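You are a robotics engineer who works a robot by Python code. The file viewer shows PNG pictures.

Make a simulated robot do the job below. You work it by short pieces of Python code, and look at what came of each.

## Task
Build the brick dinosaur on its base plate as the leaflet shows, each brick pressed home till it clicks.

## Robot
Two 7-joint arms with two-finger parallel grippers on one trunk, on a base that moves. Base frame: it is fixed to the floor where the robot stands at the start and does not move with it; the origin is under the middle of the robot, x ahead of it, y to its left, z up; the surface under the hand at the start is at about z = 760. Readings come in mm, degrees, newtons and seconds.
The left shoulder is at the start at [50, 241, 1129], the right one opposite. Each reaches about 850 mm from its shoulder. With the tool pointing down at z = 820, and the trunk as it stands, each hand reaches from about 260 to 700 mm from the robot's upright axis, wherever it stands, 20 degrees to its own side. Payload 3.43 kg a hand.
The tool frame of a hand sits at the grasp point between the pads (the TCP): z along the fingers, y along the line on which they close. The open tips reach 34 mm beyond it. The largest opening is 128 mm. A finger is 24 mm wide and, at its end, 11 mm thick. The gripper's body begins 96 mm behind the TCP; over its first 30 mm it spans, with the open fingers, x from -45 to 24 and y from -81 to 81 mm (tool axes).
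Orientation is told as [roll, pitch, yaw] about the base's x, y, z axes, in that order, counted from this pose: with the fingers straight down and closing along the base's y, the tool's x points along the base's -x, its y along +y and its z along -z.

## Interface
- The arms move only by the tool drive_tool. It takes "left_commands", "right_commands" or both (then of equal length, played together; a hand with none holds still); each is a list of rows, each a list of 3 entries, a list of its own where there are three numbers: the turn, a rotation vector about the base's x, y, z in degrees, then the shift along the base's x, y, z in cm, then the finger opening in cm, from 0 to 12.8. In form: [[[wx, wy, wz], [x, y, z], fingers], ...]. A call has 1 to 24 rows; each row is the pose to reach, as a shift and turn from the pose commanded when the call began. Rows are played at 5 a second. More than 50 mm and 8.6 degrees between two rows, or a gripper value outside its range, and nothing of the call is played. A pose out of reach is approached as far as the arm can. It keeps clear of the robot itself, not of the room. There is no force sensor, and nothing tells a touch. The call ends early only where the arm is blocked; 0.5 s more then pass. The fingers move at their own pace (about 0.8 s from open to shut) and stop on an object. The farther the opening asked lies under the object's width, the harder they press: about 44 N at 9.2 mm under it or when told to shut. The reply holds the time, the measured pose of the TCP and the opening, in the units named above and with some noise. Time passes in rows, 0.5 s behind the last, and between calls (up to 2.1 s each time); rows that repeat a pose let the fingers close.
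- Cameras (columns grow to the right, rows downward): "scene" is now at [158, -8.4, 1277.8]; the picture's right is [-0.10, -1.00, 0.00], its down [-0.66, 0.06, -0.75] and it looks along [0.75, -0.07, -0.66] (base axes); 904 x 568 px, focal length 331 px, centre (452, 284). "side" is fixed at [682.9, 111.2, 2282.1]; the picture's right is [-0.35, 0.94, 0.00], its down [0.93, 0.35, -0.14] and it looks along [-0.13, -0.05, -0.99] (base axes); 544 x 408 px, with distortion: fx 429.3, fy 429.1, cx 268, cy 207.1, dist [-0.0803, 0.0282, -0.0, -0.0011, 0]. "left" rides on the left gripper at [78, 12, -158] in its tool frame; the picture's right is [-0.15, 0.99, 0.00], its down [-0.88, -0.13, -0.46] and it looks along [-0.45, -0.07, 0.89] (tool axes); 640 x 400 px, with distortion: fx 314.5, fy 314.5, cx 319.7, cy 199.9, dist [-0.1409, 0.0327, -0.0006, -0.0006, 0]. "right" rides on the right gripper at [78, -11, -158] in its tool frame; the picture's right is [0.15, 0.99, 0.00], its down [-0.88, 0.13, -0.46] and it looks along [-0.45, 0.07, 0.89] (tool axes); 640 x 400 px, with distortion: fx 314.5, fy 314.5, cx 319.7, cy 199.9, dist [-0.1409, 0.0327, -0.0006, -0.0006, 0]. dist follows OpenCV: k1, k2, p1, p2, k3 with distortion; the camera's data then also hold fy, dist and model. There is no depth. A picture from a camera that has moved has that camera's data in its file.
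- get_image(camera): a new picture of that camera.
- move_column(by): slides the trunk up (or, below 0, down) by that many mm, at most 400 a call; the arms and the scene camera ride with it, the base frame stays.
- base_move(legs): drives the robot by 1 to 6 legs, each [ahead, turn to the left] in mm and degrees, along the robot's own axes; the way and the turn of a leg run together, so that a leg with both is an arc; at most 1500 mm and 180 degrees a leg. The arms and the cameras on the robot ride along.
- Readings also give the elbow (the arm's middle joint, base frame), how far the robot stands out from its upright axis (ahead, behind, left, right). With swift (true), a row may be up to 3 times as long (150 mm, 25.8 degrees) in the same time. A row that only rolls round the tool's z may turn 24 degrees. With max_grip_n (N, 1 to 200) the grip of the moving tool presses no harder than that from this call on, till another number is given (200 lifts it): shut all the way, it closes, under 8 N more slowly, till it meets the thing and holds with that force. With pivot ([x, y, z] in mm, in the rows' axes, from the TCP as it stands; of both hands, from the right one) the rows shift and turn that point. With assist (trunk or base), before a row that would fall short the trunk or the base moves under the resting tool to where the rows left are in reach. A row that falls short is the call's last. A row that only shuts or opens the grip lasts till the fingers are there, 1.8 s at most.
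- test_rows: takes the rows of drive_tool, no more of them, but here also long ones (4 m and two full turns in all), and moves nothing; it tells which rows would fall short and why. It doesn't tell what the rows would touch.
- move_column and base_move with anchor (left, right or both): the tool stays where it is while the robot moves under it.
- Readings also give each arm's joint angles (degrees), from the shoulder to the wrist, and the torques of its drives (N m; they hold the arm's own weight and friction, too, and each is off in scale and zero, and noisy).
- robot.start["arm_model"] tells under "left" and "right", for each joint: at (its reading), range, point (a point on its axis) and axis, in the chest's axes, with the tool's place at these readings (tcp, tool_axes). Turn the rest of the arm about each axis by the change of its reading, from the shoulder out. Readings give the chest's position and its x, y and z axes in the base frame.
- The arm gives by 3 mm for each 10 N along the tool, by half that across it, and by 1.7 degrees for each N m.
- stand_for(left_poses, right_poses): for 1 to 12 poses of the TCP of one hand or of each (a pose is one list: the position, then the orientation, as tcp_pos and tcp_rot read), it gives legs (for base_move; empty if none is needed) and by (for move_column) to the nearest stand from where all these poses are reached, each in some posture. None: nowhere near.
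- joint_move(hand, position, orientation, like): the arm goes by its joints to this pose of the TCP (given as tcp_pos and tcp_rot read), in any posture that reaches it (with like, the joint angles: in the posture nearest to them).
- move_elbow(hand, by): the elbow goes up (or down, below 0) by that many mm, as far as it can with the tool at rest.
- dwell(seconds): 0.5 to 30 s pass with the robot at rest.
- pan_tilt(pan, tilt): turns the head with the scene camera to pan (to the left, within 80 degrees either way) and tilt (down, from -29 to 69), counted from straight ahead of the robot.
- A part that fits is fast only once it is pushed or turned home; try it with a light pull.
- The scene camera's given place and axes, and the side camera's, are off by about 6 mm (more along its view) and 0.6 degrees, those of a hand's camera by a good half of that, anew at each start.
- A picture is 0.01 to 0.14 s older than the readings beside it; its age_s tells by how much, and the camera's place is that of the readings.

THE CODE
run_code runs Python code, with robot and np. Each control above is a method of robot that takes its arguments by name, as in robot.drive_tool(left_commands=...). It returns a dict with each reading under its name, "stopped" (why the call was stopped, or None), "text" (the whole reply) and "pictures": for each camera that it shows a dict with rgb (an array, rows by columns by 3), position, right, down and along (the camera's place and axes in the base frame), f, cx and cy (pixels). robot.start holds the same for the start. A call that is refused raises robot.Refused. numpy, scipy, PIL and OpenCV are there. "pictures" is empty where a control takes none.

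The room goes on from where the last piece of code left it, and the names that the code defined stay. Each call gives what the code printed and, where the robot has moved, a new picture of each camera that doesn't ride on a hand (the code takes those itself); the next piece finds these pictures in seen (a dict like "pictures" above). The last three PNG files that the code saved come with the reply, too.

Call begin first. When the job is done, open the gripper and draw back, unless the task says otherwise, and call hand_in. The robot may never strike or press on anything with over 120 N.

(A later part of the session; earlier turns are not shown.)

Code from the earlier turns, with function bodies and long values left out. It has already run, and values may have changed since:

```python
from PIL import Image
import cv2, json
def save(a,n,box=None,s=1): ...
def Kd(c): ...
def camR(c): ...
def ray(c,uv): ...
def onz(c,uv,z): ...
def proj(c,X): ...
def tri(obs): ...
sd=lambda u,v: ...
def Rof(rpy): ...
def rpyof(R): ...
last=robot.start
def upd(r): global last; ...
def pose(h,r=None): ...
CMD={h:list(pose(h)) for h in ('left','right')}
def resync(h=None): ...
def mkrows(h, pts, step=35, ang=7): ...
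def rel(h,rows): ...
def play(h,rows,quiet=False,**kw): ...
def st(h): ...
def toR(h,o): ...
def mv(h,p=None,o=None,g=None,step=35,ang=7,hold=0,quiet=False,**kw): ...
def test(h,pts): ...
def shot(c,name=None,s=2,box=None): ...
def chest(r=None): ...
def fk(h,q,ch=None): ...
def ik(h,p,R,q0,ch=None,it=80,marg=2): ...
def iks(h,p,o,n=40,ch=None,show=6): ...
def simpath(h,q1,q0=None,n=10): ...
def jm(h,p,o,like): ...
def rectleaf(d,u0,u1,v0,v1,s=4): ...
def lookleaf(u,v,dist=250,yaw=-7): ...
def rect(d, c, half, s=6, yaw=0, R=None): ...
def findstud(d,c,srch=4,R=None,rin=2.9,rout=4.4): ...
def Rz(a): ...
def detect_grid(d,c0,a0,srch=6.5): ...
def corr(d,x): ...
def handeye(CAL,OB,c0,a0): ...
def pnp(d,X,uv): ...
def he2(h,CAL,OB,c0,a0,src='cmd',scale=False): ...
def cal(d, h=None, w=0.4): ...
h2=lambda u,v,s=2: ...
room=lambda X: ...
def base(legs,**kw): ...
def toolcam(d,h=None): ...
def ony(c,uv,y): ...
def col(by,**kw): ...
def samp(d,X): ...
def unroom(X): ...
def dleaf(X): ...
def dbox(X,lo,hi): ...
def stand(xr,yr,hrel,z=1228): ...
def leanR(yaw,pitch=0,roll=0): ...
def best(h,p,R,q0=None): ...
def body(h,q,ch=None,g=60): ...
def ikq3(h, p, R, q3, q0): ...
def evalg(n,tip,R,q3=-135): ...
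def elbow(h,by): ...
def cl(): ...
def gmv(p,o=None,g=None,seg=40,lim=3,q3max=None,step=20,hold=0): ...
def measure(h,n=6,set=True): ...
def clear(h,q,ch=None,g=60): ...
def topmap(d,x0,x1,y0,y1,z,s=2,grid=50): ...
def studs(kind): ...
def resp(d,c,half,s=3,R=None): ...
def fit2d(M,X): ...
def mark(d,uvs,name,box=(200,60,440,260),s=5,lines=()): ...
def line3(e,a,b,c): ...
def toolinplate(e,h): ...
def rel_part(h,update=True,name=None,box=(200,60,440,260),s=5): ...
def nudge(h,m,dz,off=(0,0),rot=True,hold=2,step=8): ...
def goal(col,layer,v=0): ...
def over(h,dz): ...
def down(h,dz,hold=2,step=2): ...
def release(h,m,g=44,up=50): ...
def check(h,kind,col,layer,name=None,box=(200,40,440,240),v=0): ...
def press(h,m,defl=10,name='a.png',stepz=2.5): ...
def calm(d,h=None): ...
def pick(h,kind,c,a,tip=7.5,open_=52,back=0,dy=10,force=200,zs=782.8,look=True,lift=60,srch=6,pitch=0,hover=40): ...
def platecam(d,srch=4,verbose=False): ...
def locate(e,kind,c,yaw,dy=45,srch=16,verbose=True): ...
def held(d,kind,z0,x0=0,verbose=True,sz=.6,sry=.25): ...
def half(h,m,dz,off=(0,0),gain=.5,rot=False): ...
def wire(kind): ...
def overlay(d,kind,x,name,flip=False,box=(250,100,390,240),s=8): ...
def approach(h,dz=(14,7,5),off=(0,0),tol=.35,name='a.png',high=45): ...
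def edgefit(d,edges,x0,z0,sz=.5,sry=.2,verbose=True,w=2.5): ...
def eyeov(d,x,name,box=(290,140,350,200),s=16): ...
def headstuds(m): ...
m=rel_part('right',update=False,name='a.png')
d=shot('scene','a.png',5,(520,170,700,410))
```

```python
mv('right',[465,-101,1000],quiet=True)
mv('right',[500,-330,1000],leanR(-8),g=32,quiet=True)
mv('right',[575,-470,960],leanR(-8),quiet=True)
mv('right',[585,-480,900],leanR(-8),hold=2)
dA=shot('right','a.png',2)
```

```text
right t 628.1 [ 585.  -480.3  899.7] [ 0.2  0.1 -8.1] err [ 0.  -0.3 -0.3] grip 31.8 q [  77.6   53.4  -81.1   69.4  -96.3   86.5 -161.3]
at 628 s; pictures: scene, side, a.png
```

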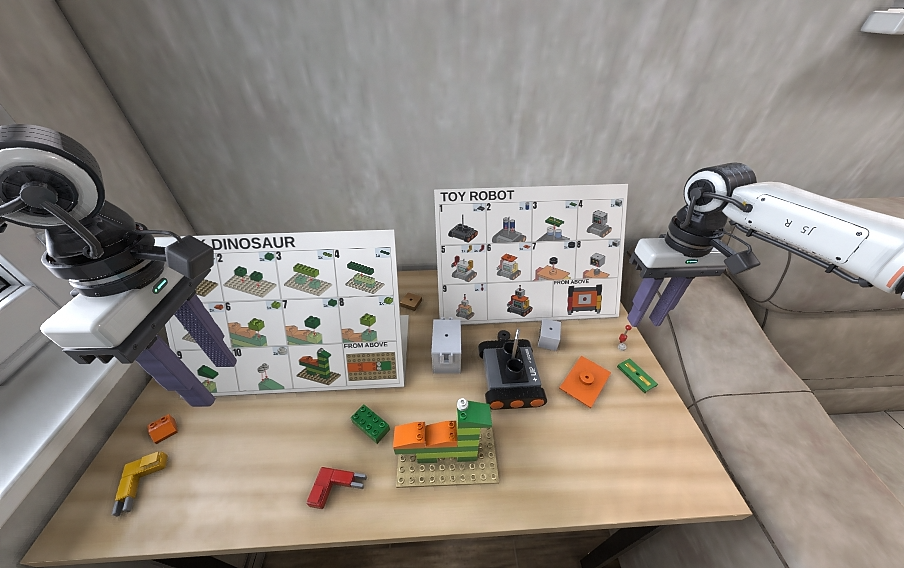

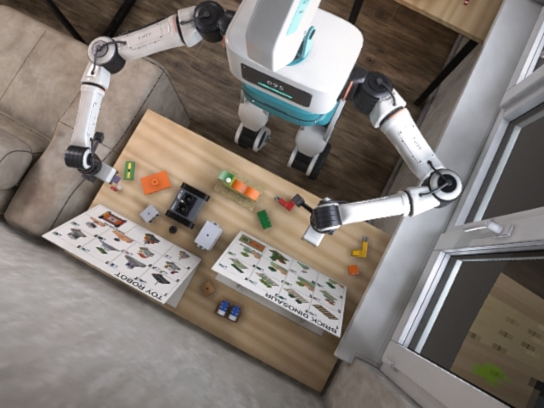

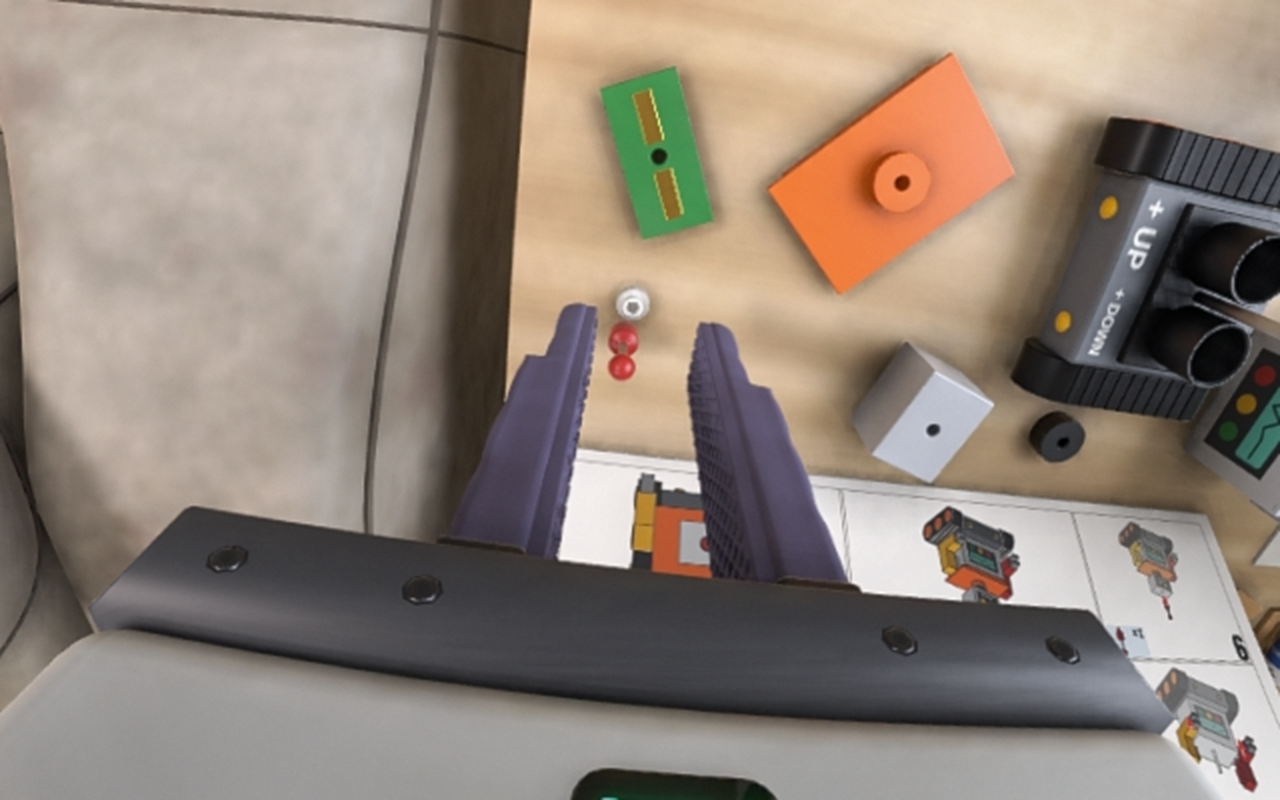

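```python
save(dA['rgb'],'a.png',(285,120,345,200),12)
mv('right',[590,-470,885],leanR(-50),hold=2)
dB=shot('right','b.png',2)
save(dB['rgb'],'c.png',(260,110,380,220),9)
```

```text
right t 629.8 [ 590.8 -470.   883.8] [  0.    0.1 -49.9] err [ 0.8  0.  -1.2] grip 31.8 q [  75.4   51.5  -80.    68.4  -97.8   85.5 -118.6]
at 630 s; pictures: scene, side, a.png, b.png, c.png
```

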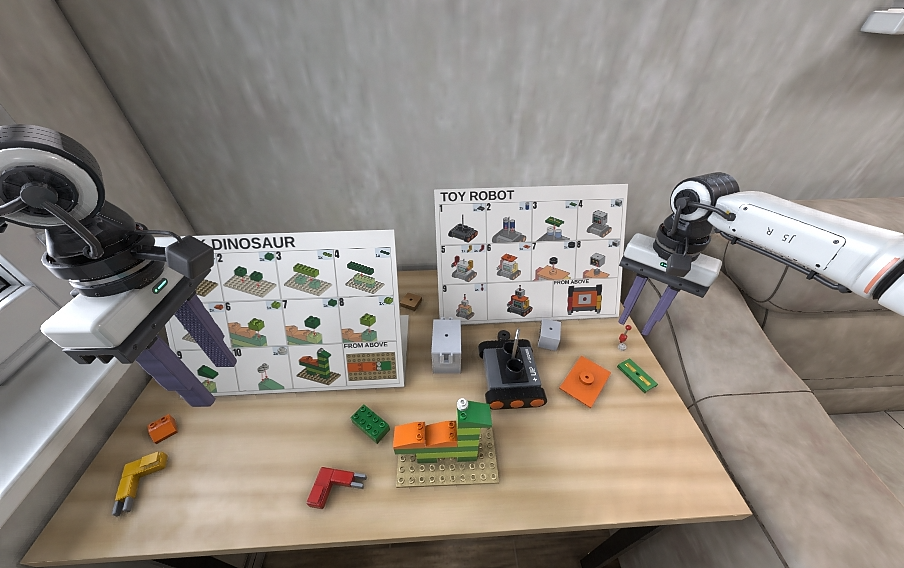

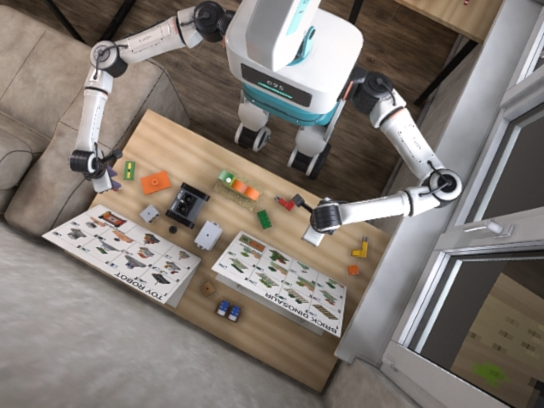

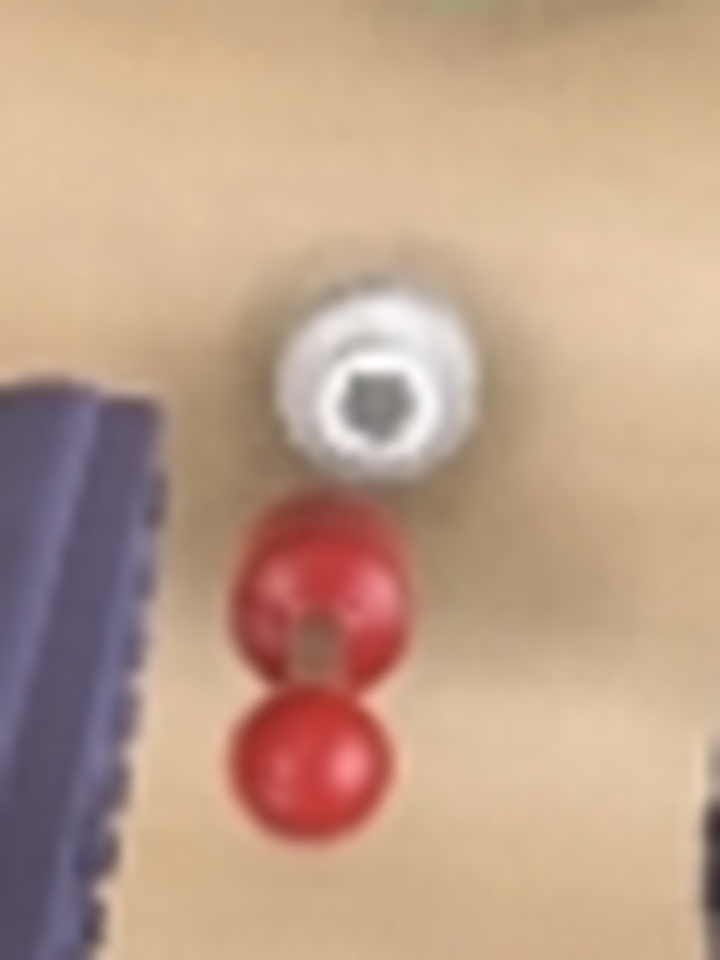

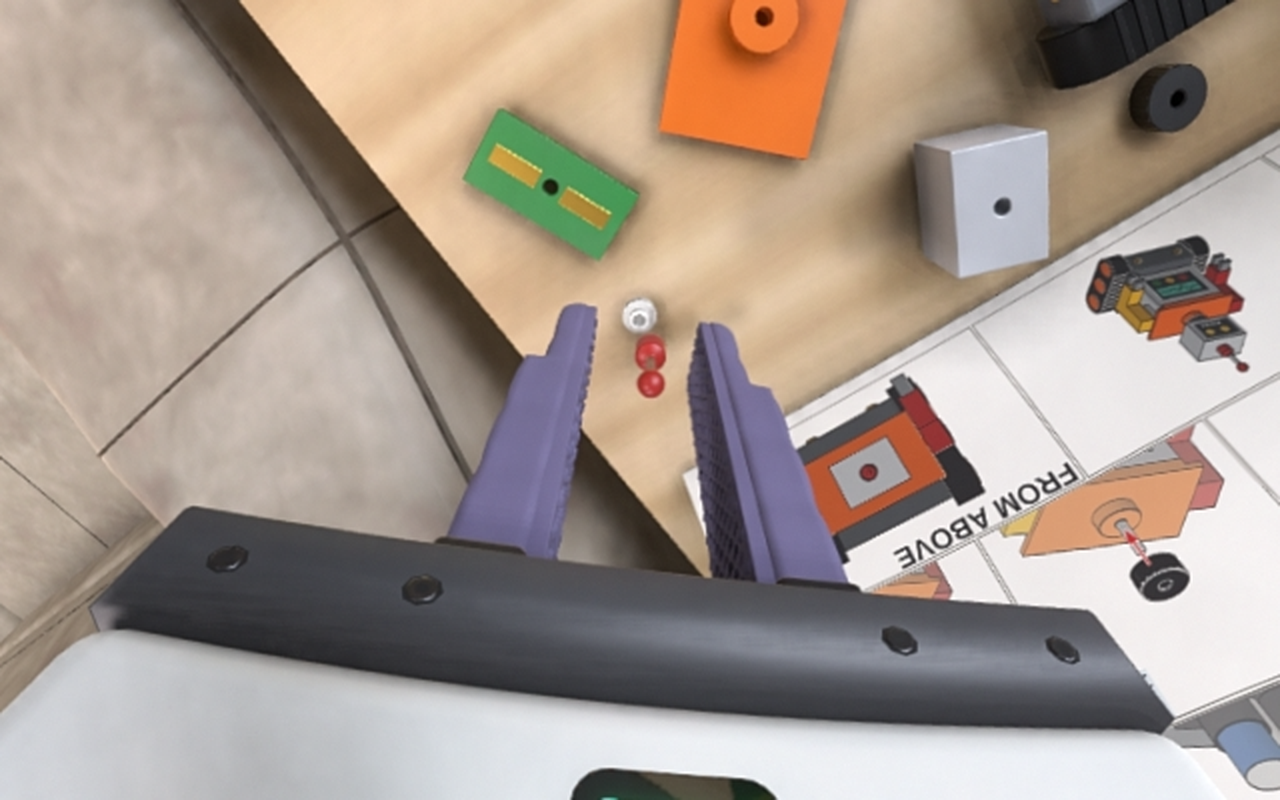

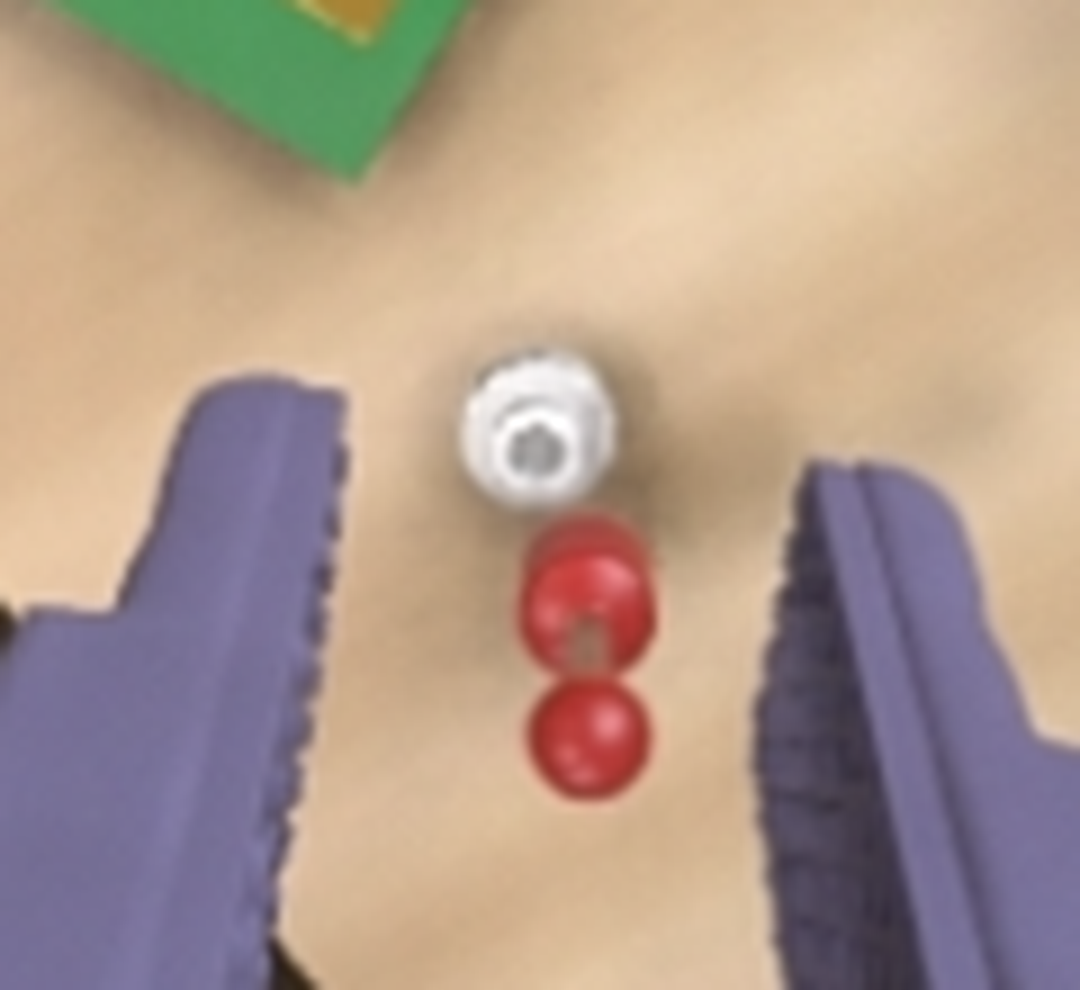

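```python
r=test('right',[(np.array([595,-470,885.]),leanR(-100,0))])
mv('right',[595,-470,885],leanR(-100),hold=2)
dC=shot('right','b.png',2)
save(dC['rgb'],'c.png',(280,110,400,220),9)
```

```text
every row is in reach
right t 631.9 [ 596.3 -469.7  884.1] [  -0.2    0.2 -100. ] err [ 1.3  0.3 -0.9] grip 31.8 q [ 74.6  50.4 -77.9  66.8 -98.9  86.3 -69.4]
at 632 s; pictures: scene, side, b.png, c.png
```

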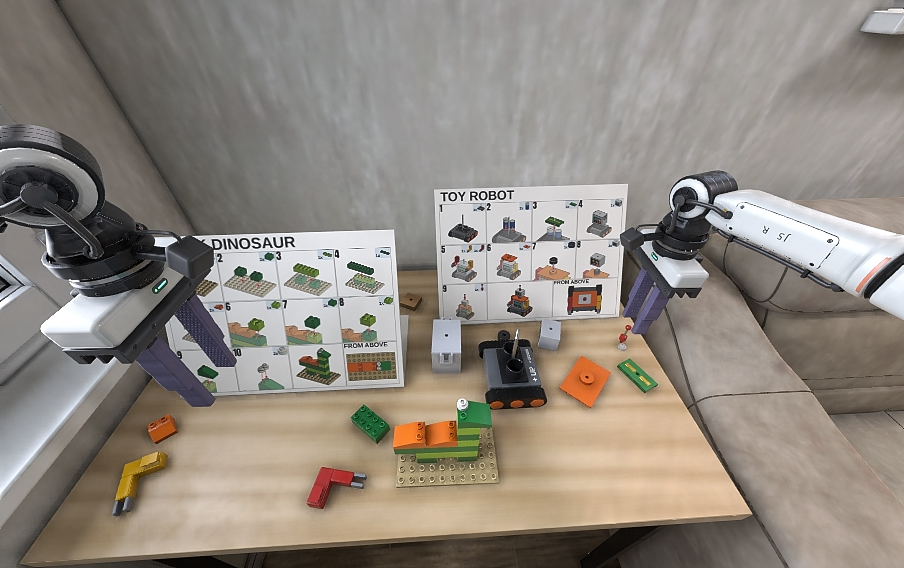

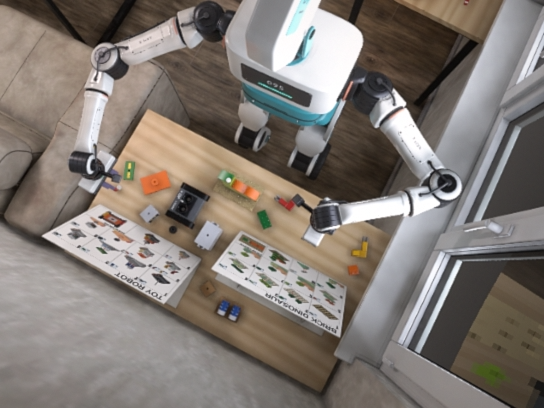

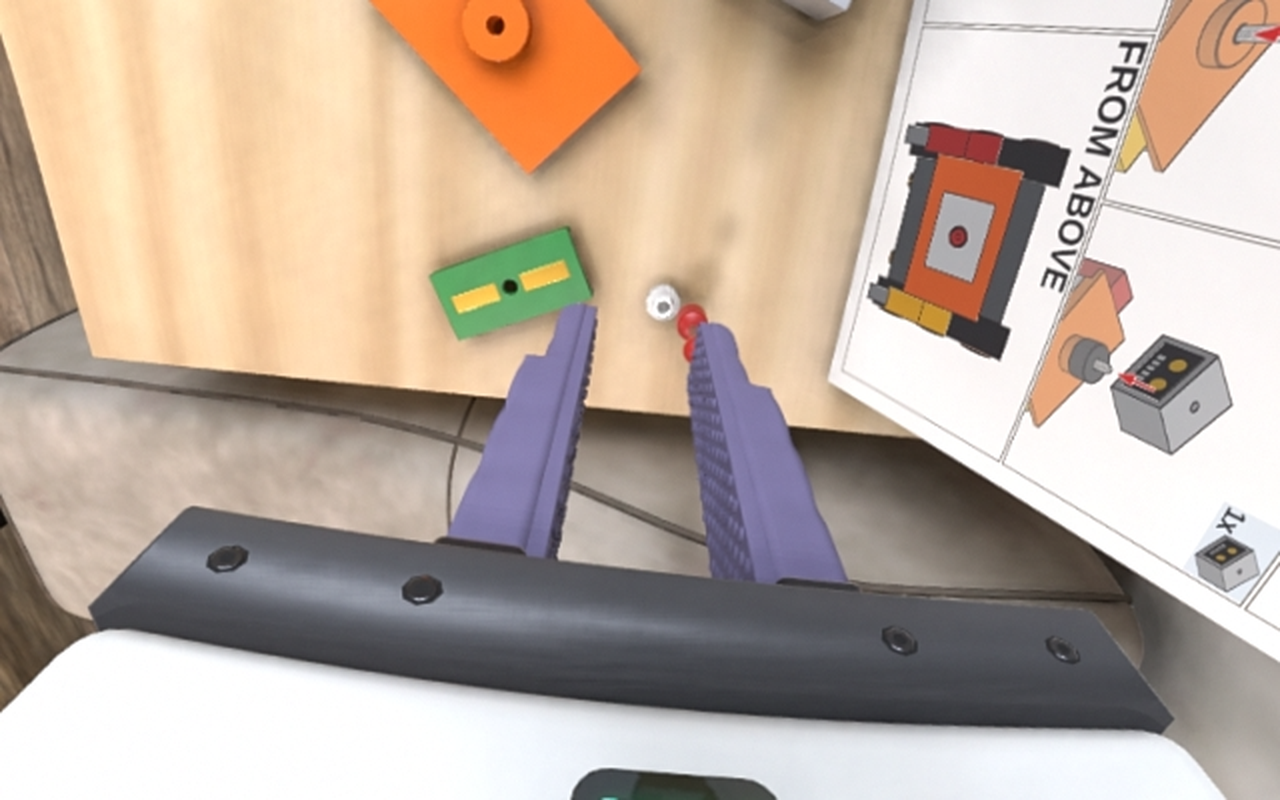

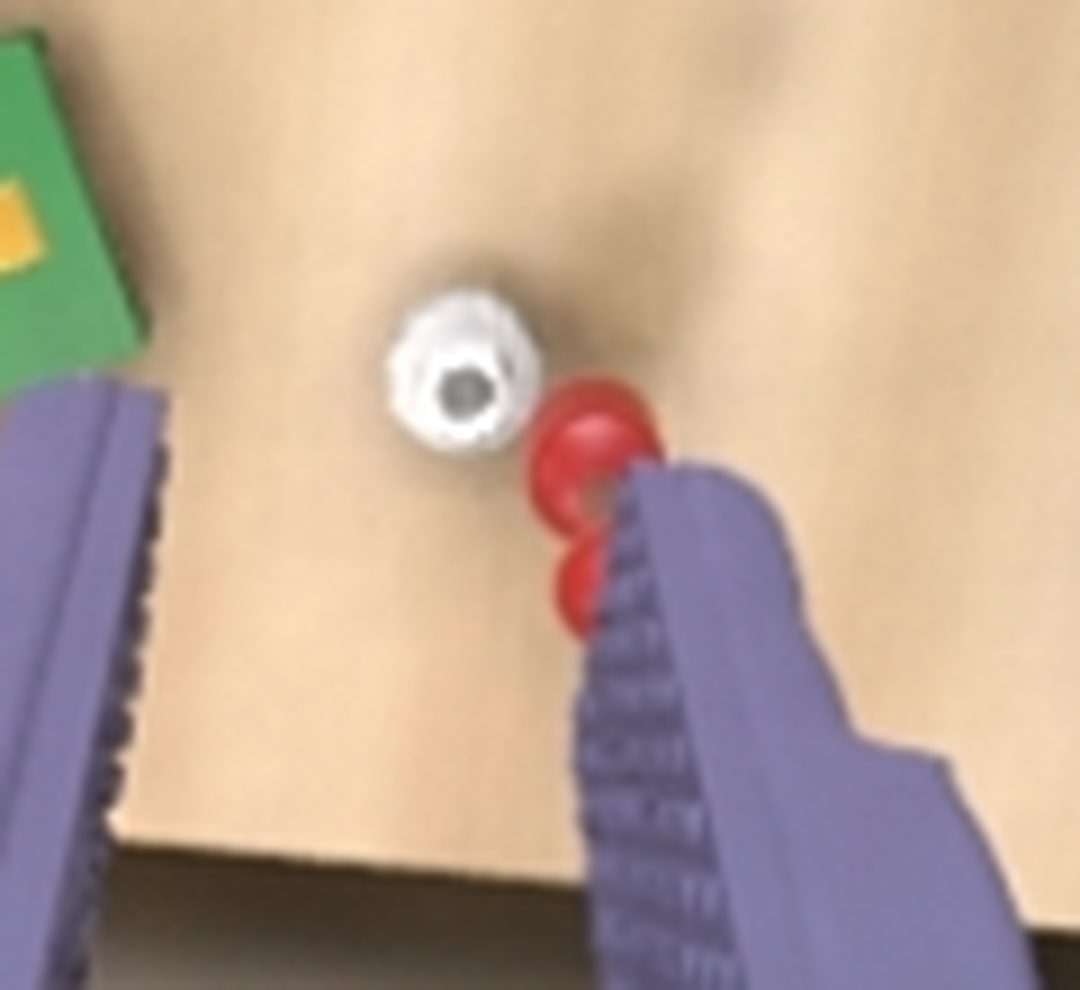

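```python
def bx(b,s,X): return np.array(b)+(np.array(X)+.5)/s-.5
cA,cB,cC=calm(dA),calm(dB),calm(dC)
P={}
for n,a,b,c in[('eye',(378,405),(537,450),(466,390)),('collar',(322,605),(587,610),(597,472)),('ball',(311,762),(590,737),(617,587))]:
    X,res=tri([(cA,bx((285,120),12,a)),(cB,bx((260,110),9,b)),(cC,bx((280,110),9,c))]);P[n]=X;print(n,X,np.round(res,2))
for n,w in(('eye',205/12),('collar',180/12),('ball',160/12)):
    print(n,'dia',w/314.5*np.linalg.norm(P[n]-cA['position']))
for n in('collar','ball'):
    v=(P[n]-P['eye'])[:2];print(n,np.linalg.norm(v),np.degrees(np.arctan2(v[1],v[0])))
for uv in[(712,221),(644,239),(677,66),(601,88)]: print(onz(cA,h2(*uv),766))
```

```text
eye [ 605.3  -484.46  765.38] [0.07 0.5  0.44]
collar [ 617.86 -488.8   778.27] [0.28 0.59 0.36]
ball [ 617.75 -488.69  808.41] [0.01 0.54 0.56]
eye dia 16.792435565510488
collar dia 14.380631151683707
ball dia 11.605830872395686
collar 13.293548590121633 -19.023714945133076
ball 13.15100934764818 -18.75087151415738
[[ 562.83 -448.    766.  ]]
[[ 571.65 -479.22  766.  ]]
[[ 496.78 -466.07  766.  ]]
[[ 505.98 -498.32  766.  ]]
at 632 s; pictures: none, as the robot has not moved
```

```python
yaw=-19;R=leanR(yaw);ex=Rof((0,0,yaw))[:,0];ey=Rof((0,0,yaw))[:,1];print(ex,ey)
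c=np.array([605.3,-484.5,0])
mv('right',[590,-475,885],R,g=70,hold=1,quiet=True)
V=[]
for lat in(-90,90,0):
    p=c+ex*35+ey*lat+[0,0,865]
    mv('right',p,R,hold=3,quiet=True);d=shot('right');V.append(d)
ims=[]
for d in V:
    cd=calm(d);uv=proj(cd,np.array([[611,-486,782.]]))[0];print(uv)
    x0,y0=int(uv[0])-30,int(uv[1])-40;d['b0']=(x0,y0)
    ims.append(cv2.resize(d['rgb'][y0:y0+80,x0:x0+60],None,fx=9,fy=9,interpolation=cv2.INTER_CUBIC))
Image.fromarray(np.hstack(ims)).save('a.png')
```

```text
[-0.95  0.33  0.  ] [0.33 0.95 0.  ]
[415.8  208.85]
[208.8  181.24]
[314.94 194.68]
at 639 s; pictures: scene, side, a.png
```

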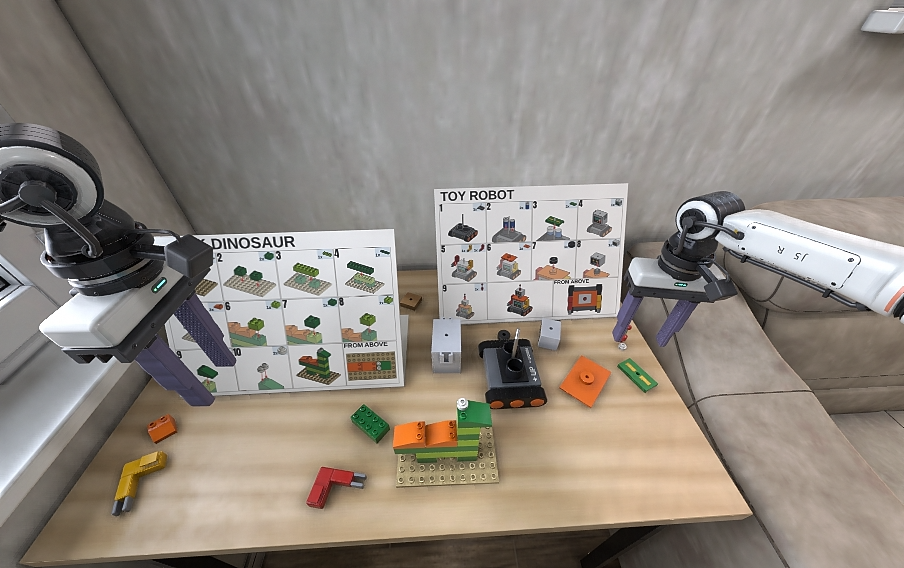

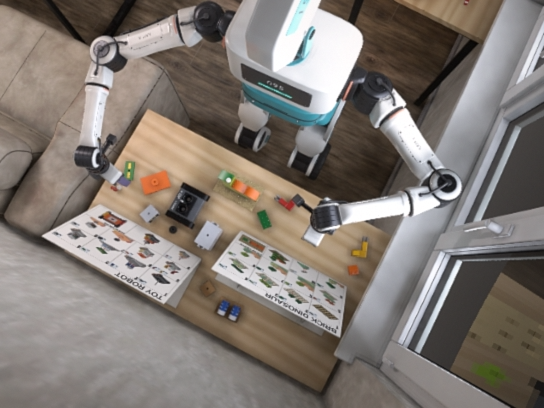

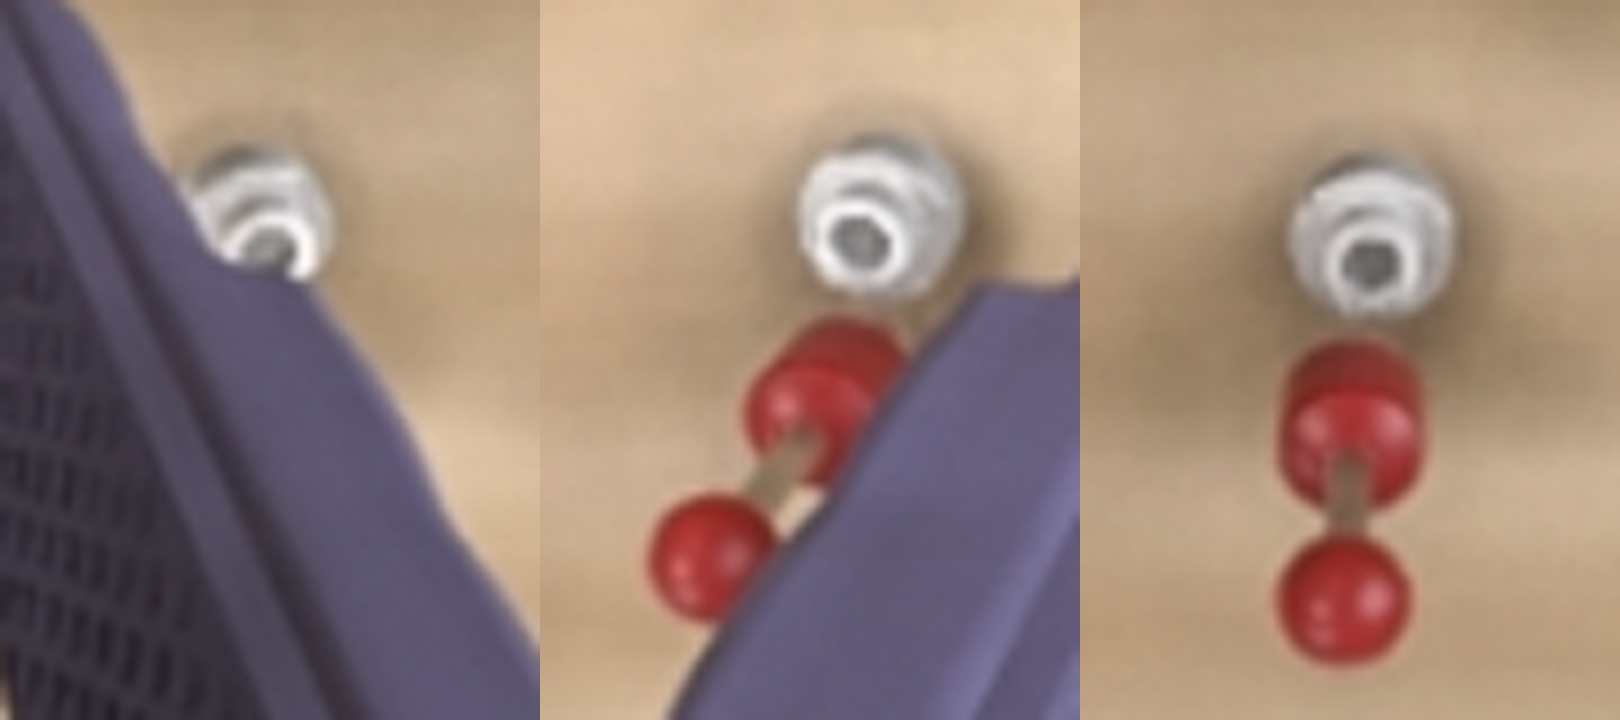

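```python
cv=[calm(d) for d in V]
E=[(cv[0],bx(V[0]['b0'],9,(268,252))),(cv[1],bx(V[1]['b0'],9,(860-540,239))),(cv[2],bx(V[2]['b0'],9,(1371-1080,264)))]
print(tri(E),tri(E[1:]),tri(E[:2]))
E2=E+[(cA,bx((285,120),12,(378,405))),(cB,bx((260,110),9,(537,450))),(cC,bx((280,110),9,(466,390)))]
print(tri(E2))
B=[(cv[1],bx(V[1]['b0'],9,(713-540,558))),(cv[2],bx(V[2]['b0'],9,(1344-1080,599)))]
print('ball',tri(B))
for cam,uv in E2: print(onz(cam,uv,770),onz(cam,uv,768))
```

```text
(array([ 604.32, -483.85,  769.91]), [np.float64(0.2300302927978356), np.float64(1.2390263343056809), np.float64(1.4763293926696346)]) (array([ 604.43, -483.9 ,  769.89]), [np.float64(1.3589285075226878), np.float64(1.3560024054277842)]) (array([ 603.78, -483.65,  769.62]), [np.float64(0.4774752166749484), np.float64(0.49928269974174266)])
(array([ 604.75, -483.92,  768.57]), [np.float64(0.4731756815552144), np.float64(1.1759164259476298), np.float64(1.651284657081514), np.float64(0.7342143798920855), np.float64(0.30247213364828657), np.float64(1.0727994689434566)])
ball (array([ 616.47, -488.04,  812.3 ]), [np.float64(1.4262195532645308), np.float64(1.4254416089020183)])
[[ 604.05 -483.83  770.  ]] [[ 605.15 -483.34  768.  ]]
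[[ 603.23 -483.28  770.  ]] [[ 603.86 -484.14  768.  ]]
[[ 605.62 -484.31  770.  ]] [[ 606.49 -484.5   768.  ]]
[[ 603.69 -484.36  770.  ]] [[ 604.37 -484.38  768.  ]]
[[ 604.21 -483.8   770.  ]] [[ 604.75 -484.29  768.  ]]
[[ 605.1  -482.49  770.  ]] [[ 605.14 -483.16  768.  ]]
at 639 s; pictures: none, as the robot has not moved
```

```python
h='right';c=np.array([604.3,-483.8]);back=7
p=np.r_[c,760+1.5]+ex*back-R[:,2]*34
mv(h,p+[0,0,70],R,g=34,hold=2,quiet=True,max_grip_n=25)
mv(h,p+[0,0,40],R,step=12,hold=2,quiet=True)
d=shot(h);c2,_,_=locate(calm(d),'eye',np.r_[c,770],yaw,dy=0,srch=4);print(c2)
e1=pose(h)[0]-CMD[h][0];print(e1)
save(d['rgb'],'a.png',(270,110,370,230),8)
```

```text
locate eye score 0.75 1 [ 604.11 -483.64  770.  ] yaw -19.00 scale 1.000 err 0.00
[ 604.11 -483.64  770.  ]
[-0.68 -0.58 -1.4 ]
at 641 s; pictures: scene, side, a.png
```

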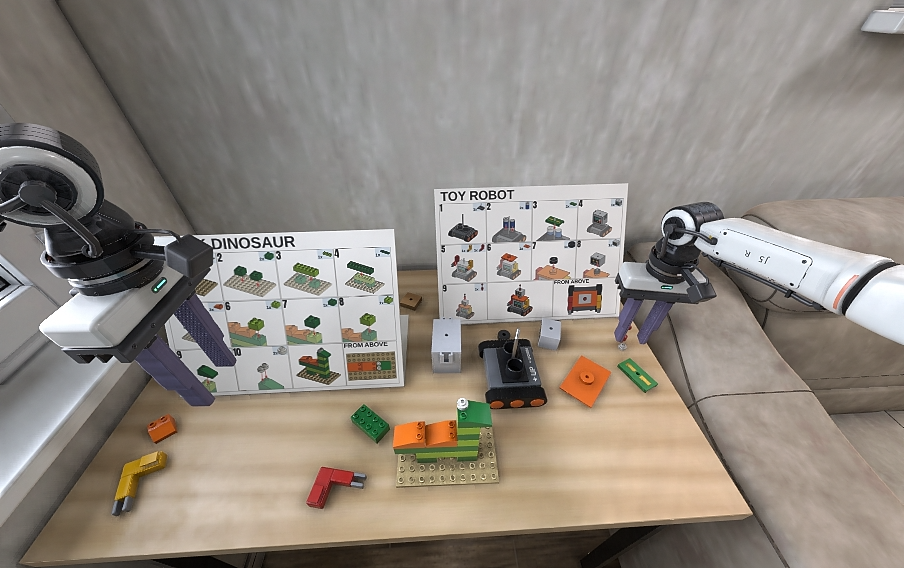

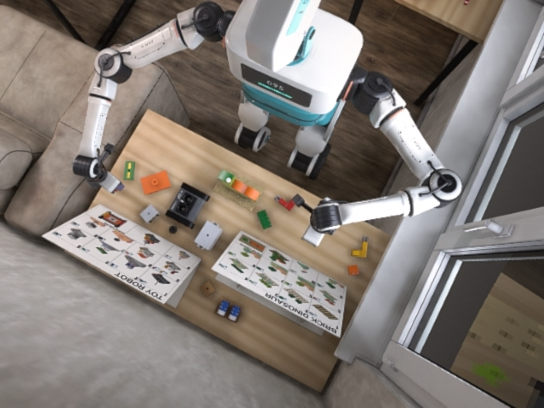

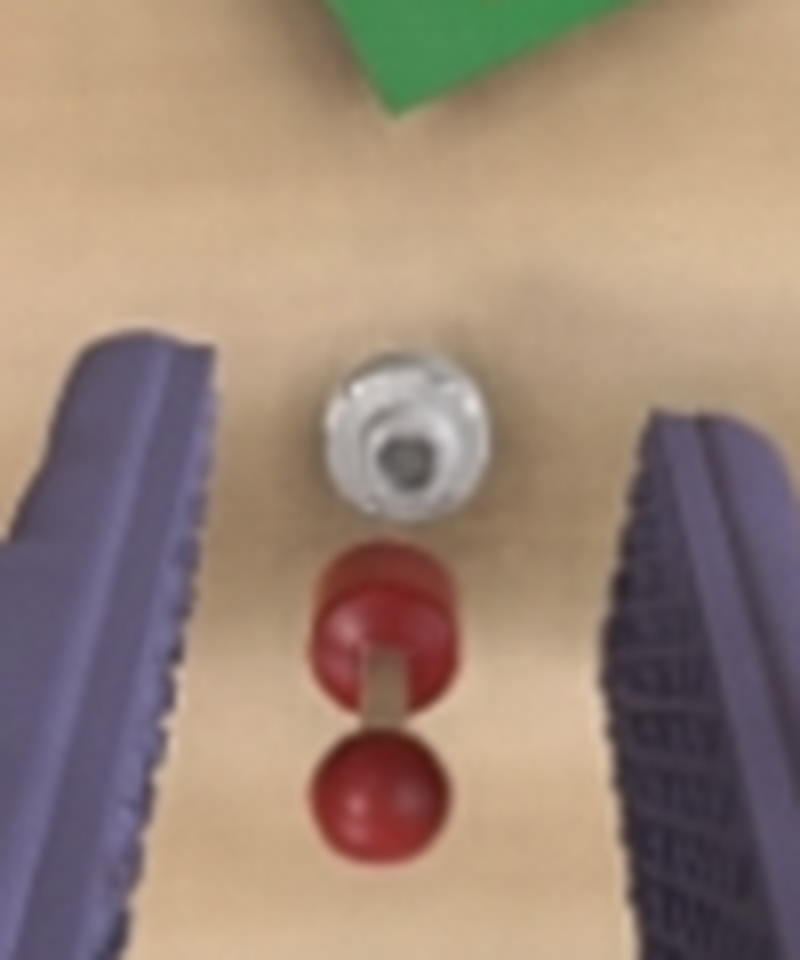

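```python
c=c2[:2];p=np.r_[c,760+1.5]+ex*back-R[:,2]*34
mv(h,p+[0,0,22]-e1,R,step=9,quiet=True,hold=1);e2=pose(h)[0]-CMD[h][0]
mv(h,p+[0,0,5]-(e1+e2)/2,R,step=6,quiet=True,hold=2);e3=pose(h)[0]-CMD[h][0]
mv(h,p-(e2+2*e3)/3,R,step=3,hold=3,quiet=True)
d0=shot(h);print('at',pose(h)[0]-p,e1,e2,e3)
z0=(d0['r'][h+'_tcp_pos'][2]*2+CMD[h][0][2]+(e2[2]+2*e3[2])/3)/3-770
f=findstud(toolcam(d0),np.array([-7,0,z0]),4);print(z0,f)
eyeov(d0,f[0],'a.png',box=(280,140,360,240),s=10)
```

```text
at [0.4  1.16 0.8 ] [-0.68 -0.58 -1.4 ] [-0.48  0.58 -2.3 ] [-0.18 -0.54 -1.55]
26.03333333333319 (array([-5.94, -0.69, 26.03]), array([318.29, 186.53]), np.float32(0.48857188))
at 644 s; pictures: scene, side, a.png
```

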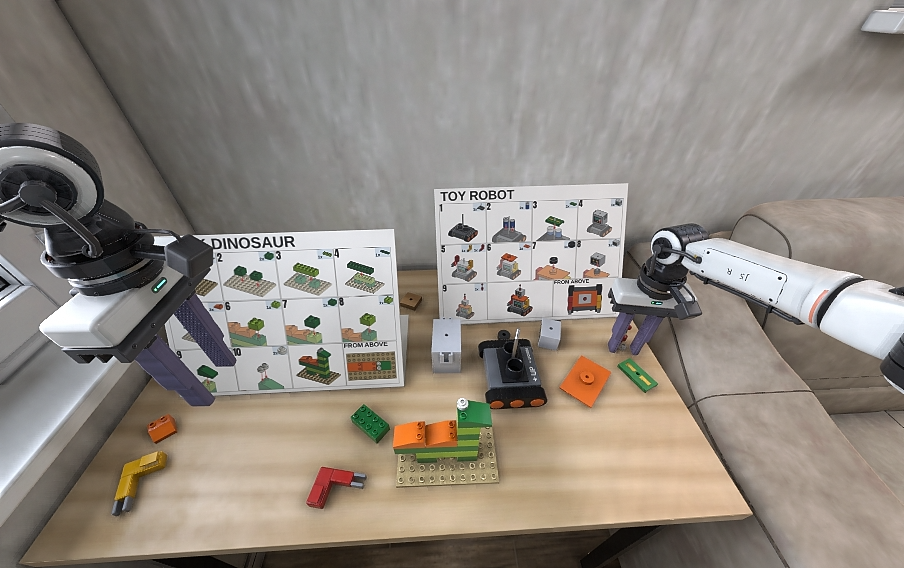

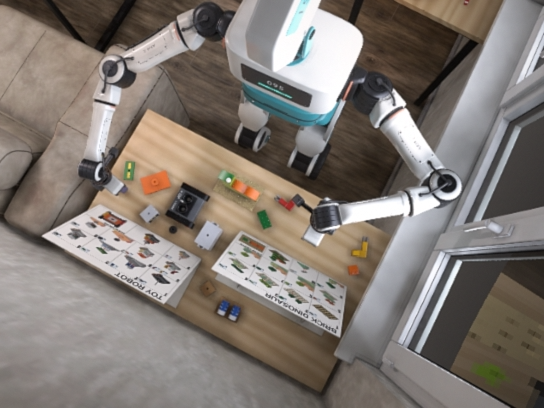

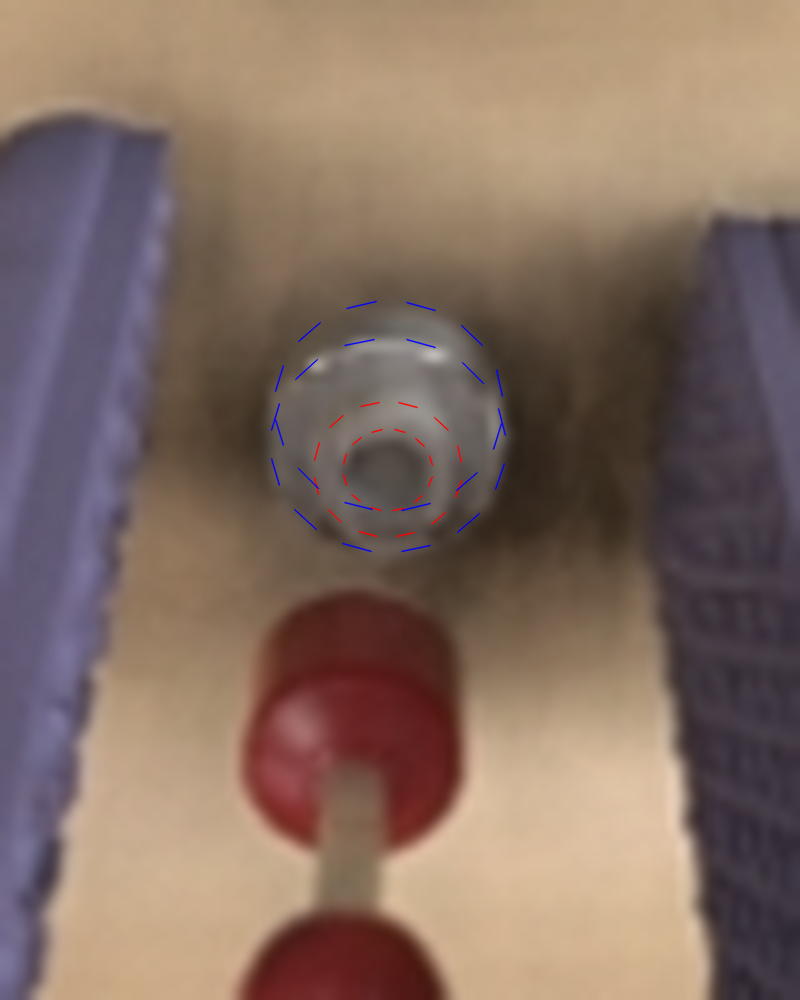

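```python
tc=toolcam(d0)
print('tip corners',onz(tc,bx((280,140),10,(170,135)),34),onz(tc,bx((280,140),10,(712,217)),34))
for z in(10,13,16): print('collar top',z,onz(tc,bx((280,140),10,(353,765)),z))
mv(h,CMD[h][0]+ex*1.2+ey*(-.8)-[0,0,.4],R,step=2,hold=3,quiet=True)
d0=shot(h);print('at',pose(h)[0]-p)
f=findstud(toolcam(d0),np.array([-7,0,25.7]),4);print(f)
eyeov(d0,f[0],'a.png',box=(280,140,360,240),s=10)
```

```text
tip corners [[ 11.68 -17.49  34.  ]] [[11.48 17.92 34.  ]]
collar top 10 [[-18.77  -0.78  10.  ]]
collar top 13 [[-20.52  -0.58  13.  ]]
collar top 16 [[-22.26  -0.39  16.  ]]
at [-1.2  -0.74 -0.8 ]
(array([-6.84,  0.43, 25.7 ]), array([319.79, 188.24]), np.float32(0.57461864))
at 645 s; pictures: scene, side, a.png
```

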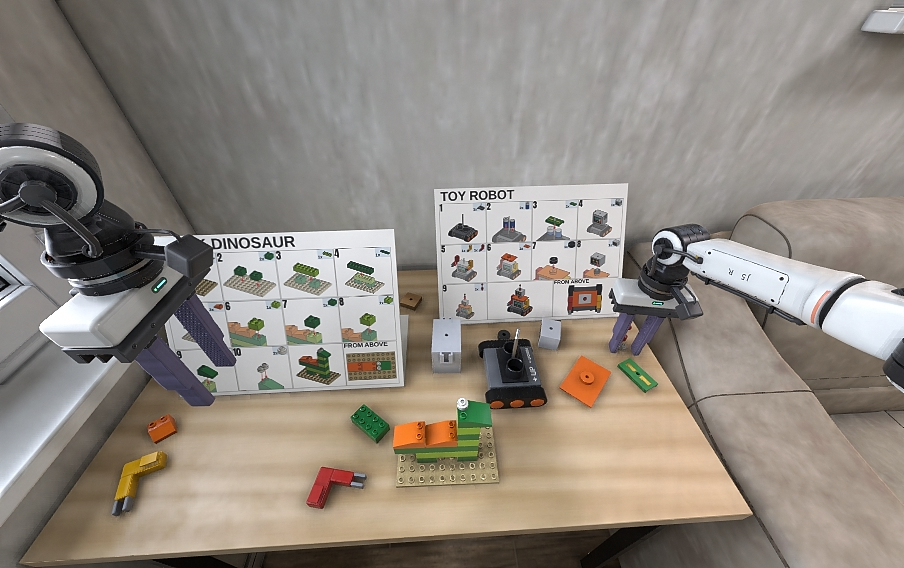

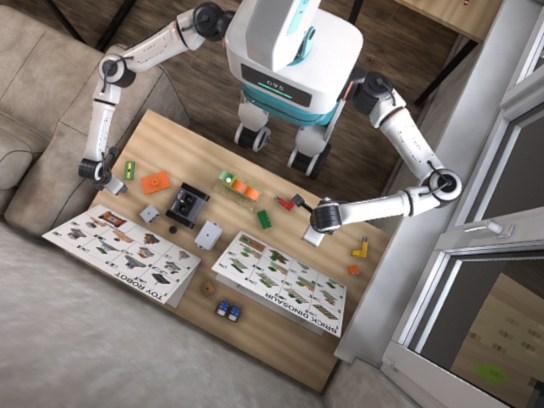

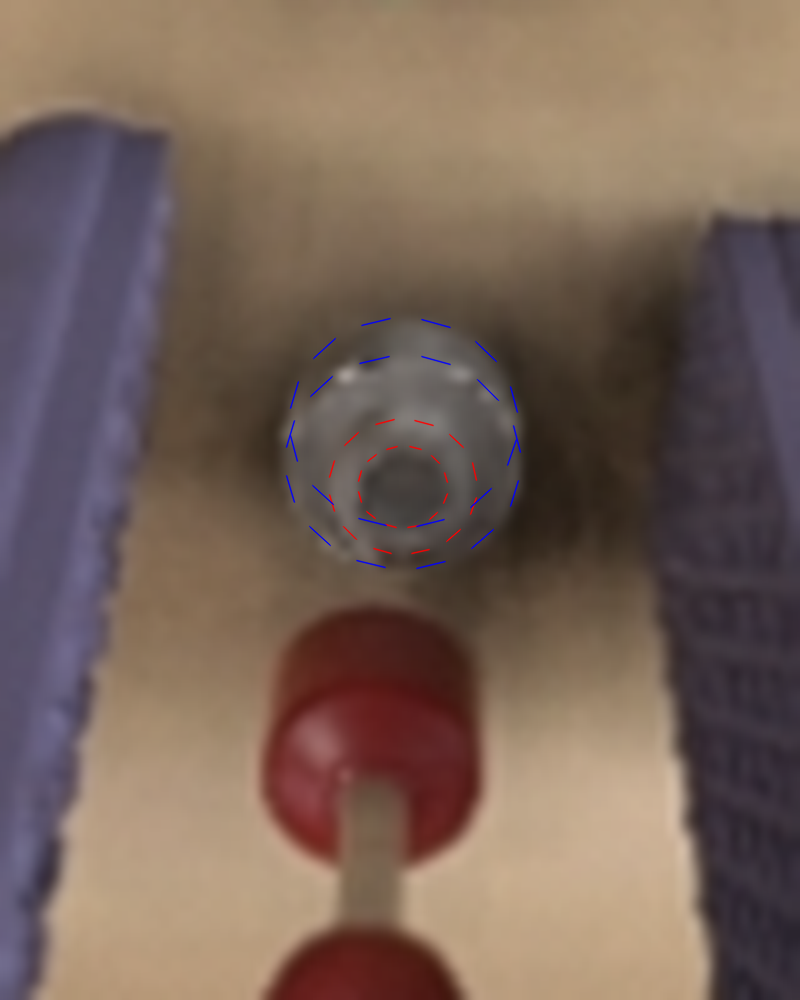

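```python
mv(h,g=22,hold=2,quiet=True,max_grip_n=25)
dm=shot(h);zs_=[dm['r']['right_tcp_pos'][2]]
mv(h,g=0,hold=3,max_grip_n=25);d1=shot(h);zs_.append(d1['r']['right_tcp_pos'][2]);print(zs_,d0['r']['right_tcp_pos'][2])
eyeov(dm,f[0],'a.png',box=(280,140,360,260),s=8)
eyeov(d1,f[0],'b.png',box=(280,140,360,260),s=8)
```

```text
right t 648.4 [ 596.3 -482.   794.7] [  0.    0.1 -19.1] err [-0.08 -0.43 -2.2 ] grip 14.8 q [  68.3   46.1  -82.3   56.6  -98.2   75.2 -155.4]
[794.7, 794.7] 794.7
at 648 s; pictures: scene, side, a.png, b.png
```

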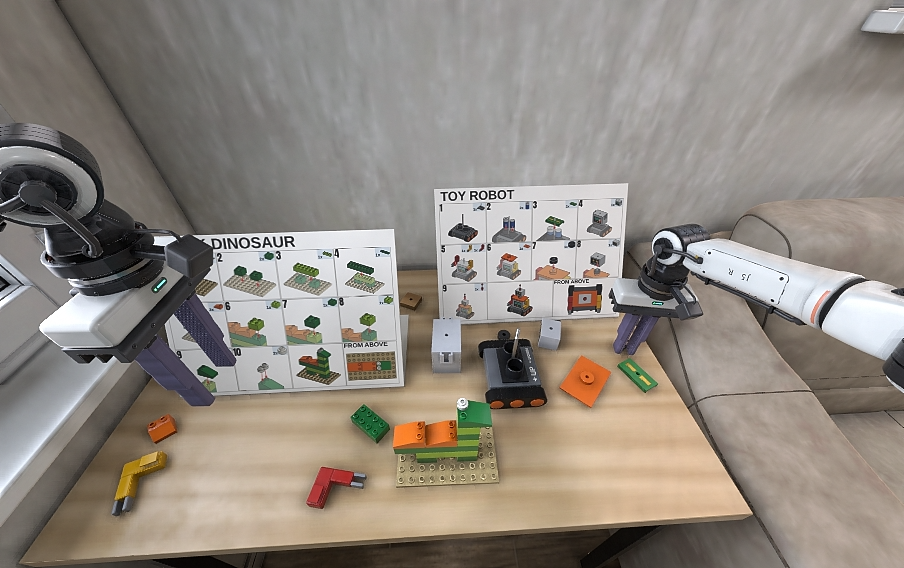

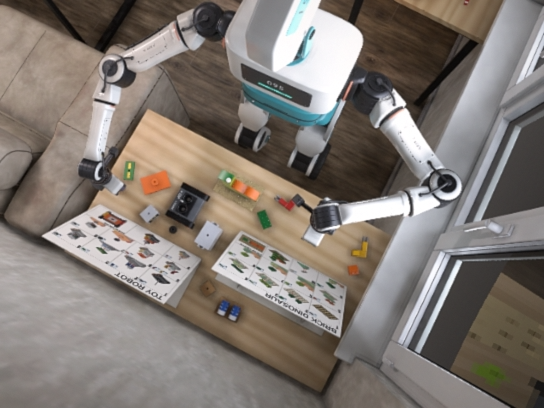

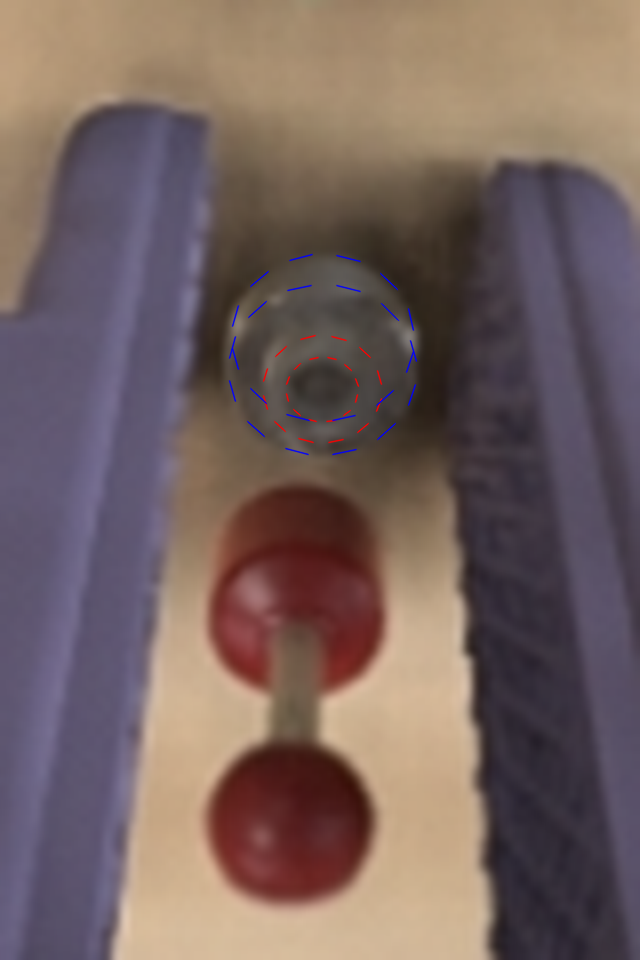

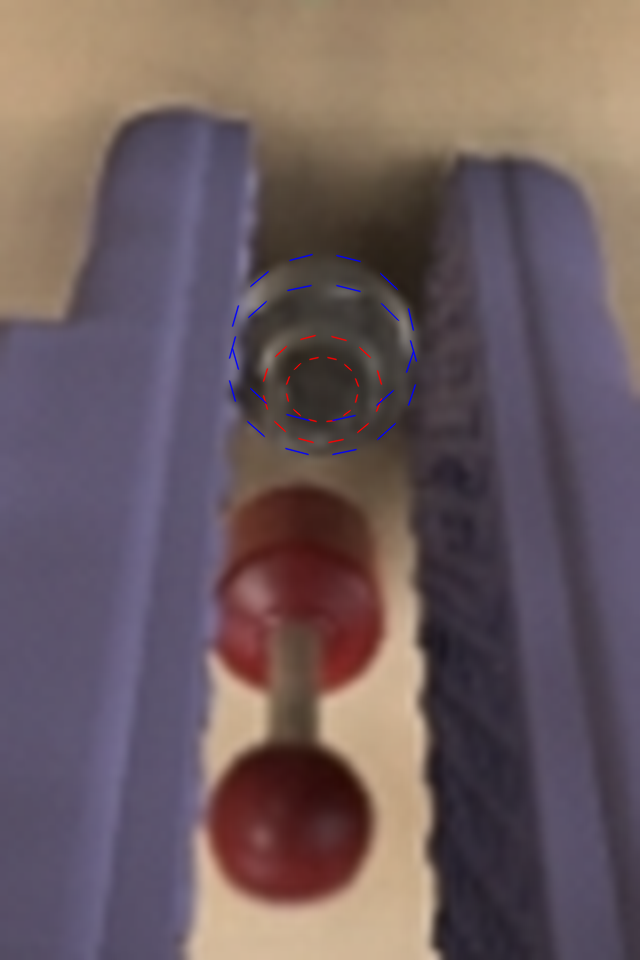

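```python
p0=CMD[h][0].copy()
mv(h,p0+ex*3+[0,0,.4],step=1.5,hold=1,quiet=True)
mv(h,p0+ex*7+[0,0,1.5],step=2,hold=2,quiet=True)
da=shot(h);eyeov(da,f[0],'a.png',box=(280,110,360,260),s=6)
mv(h,p0+ex*9+[0,0,16],step=4,hold=1,quiet=True)
mv(h,p0+ex*22+[0,0,75],step=12,hold=2)
d2=shot(h);eyeov(d2,f[0],'b.png',box=(280,110,360,260),s=6)
eyeov(d2,f[0],'c.png',box=(295,160,345,210),s=16)
```

```text
right t 653.3 [ 574.7 -474.1  868.4] [ -0.1   0.1 -19.1] err [-0.88  0.3  -3.5 ] grip 14.8 q [  73.8   54.3  -80.7   72.1  -97.7   83.6 -148.5]
at 653 s; pictures: scene, side, a.png, b.png, c.png
```

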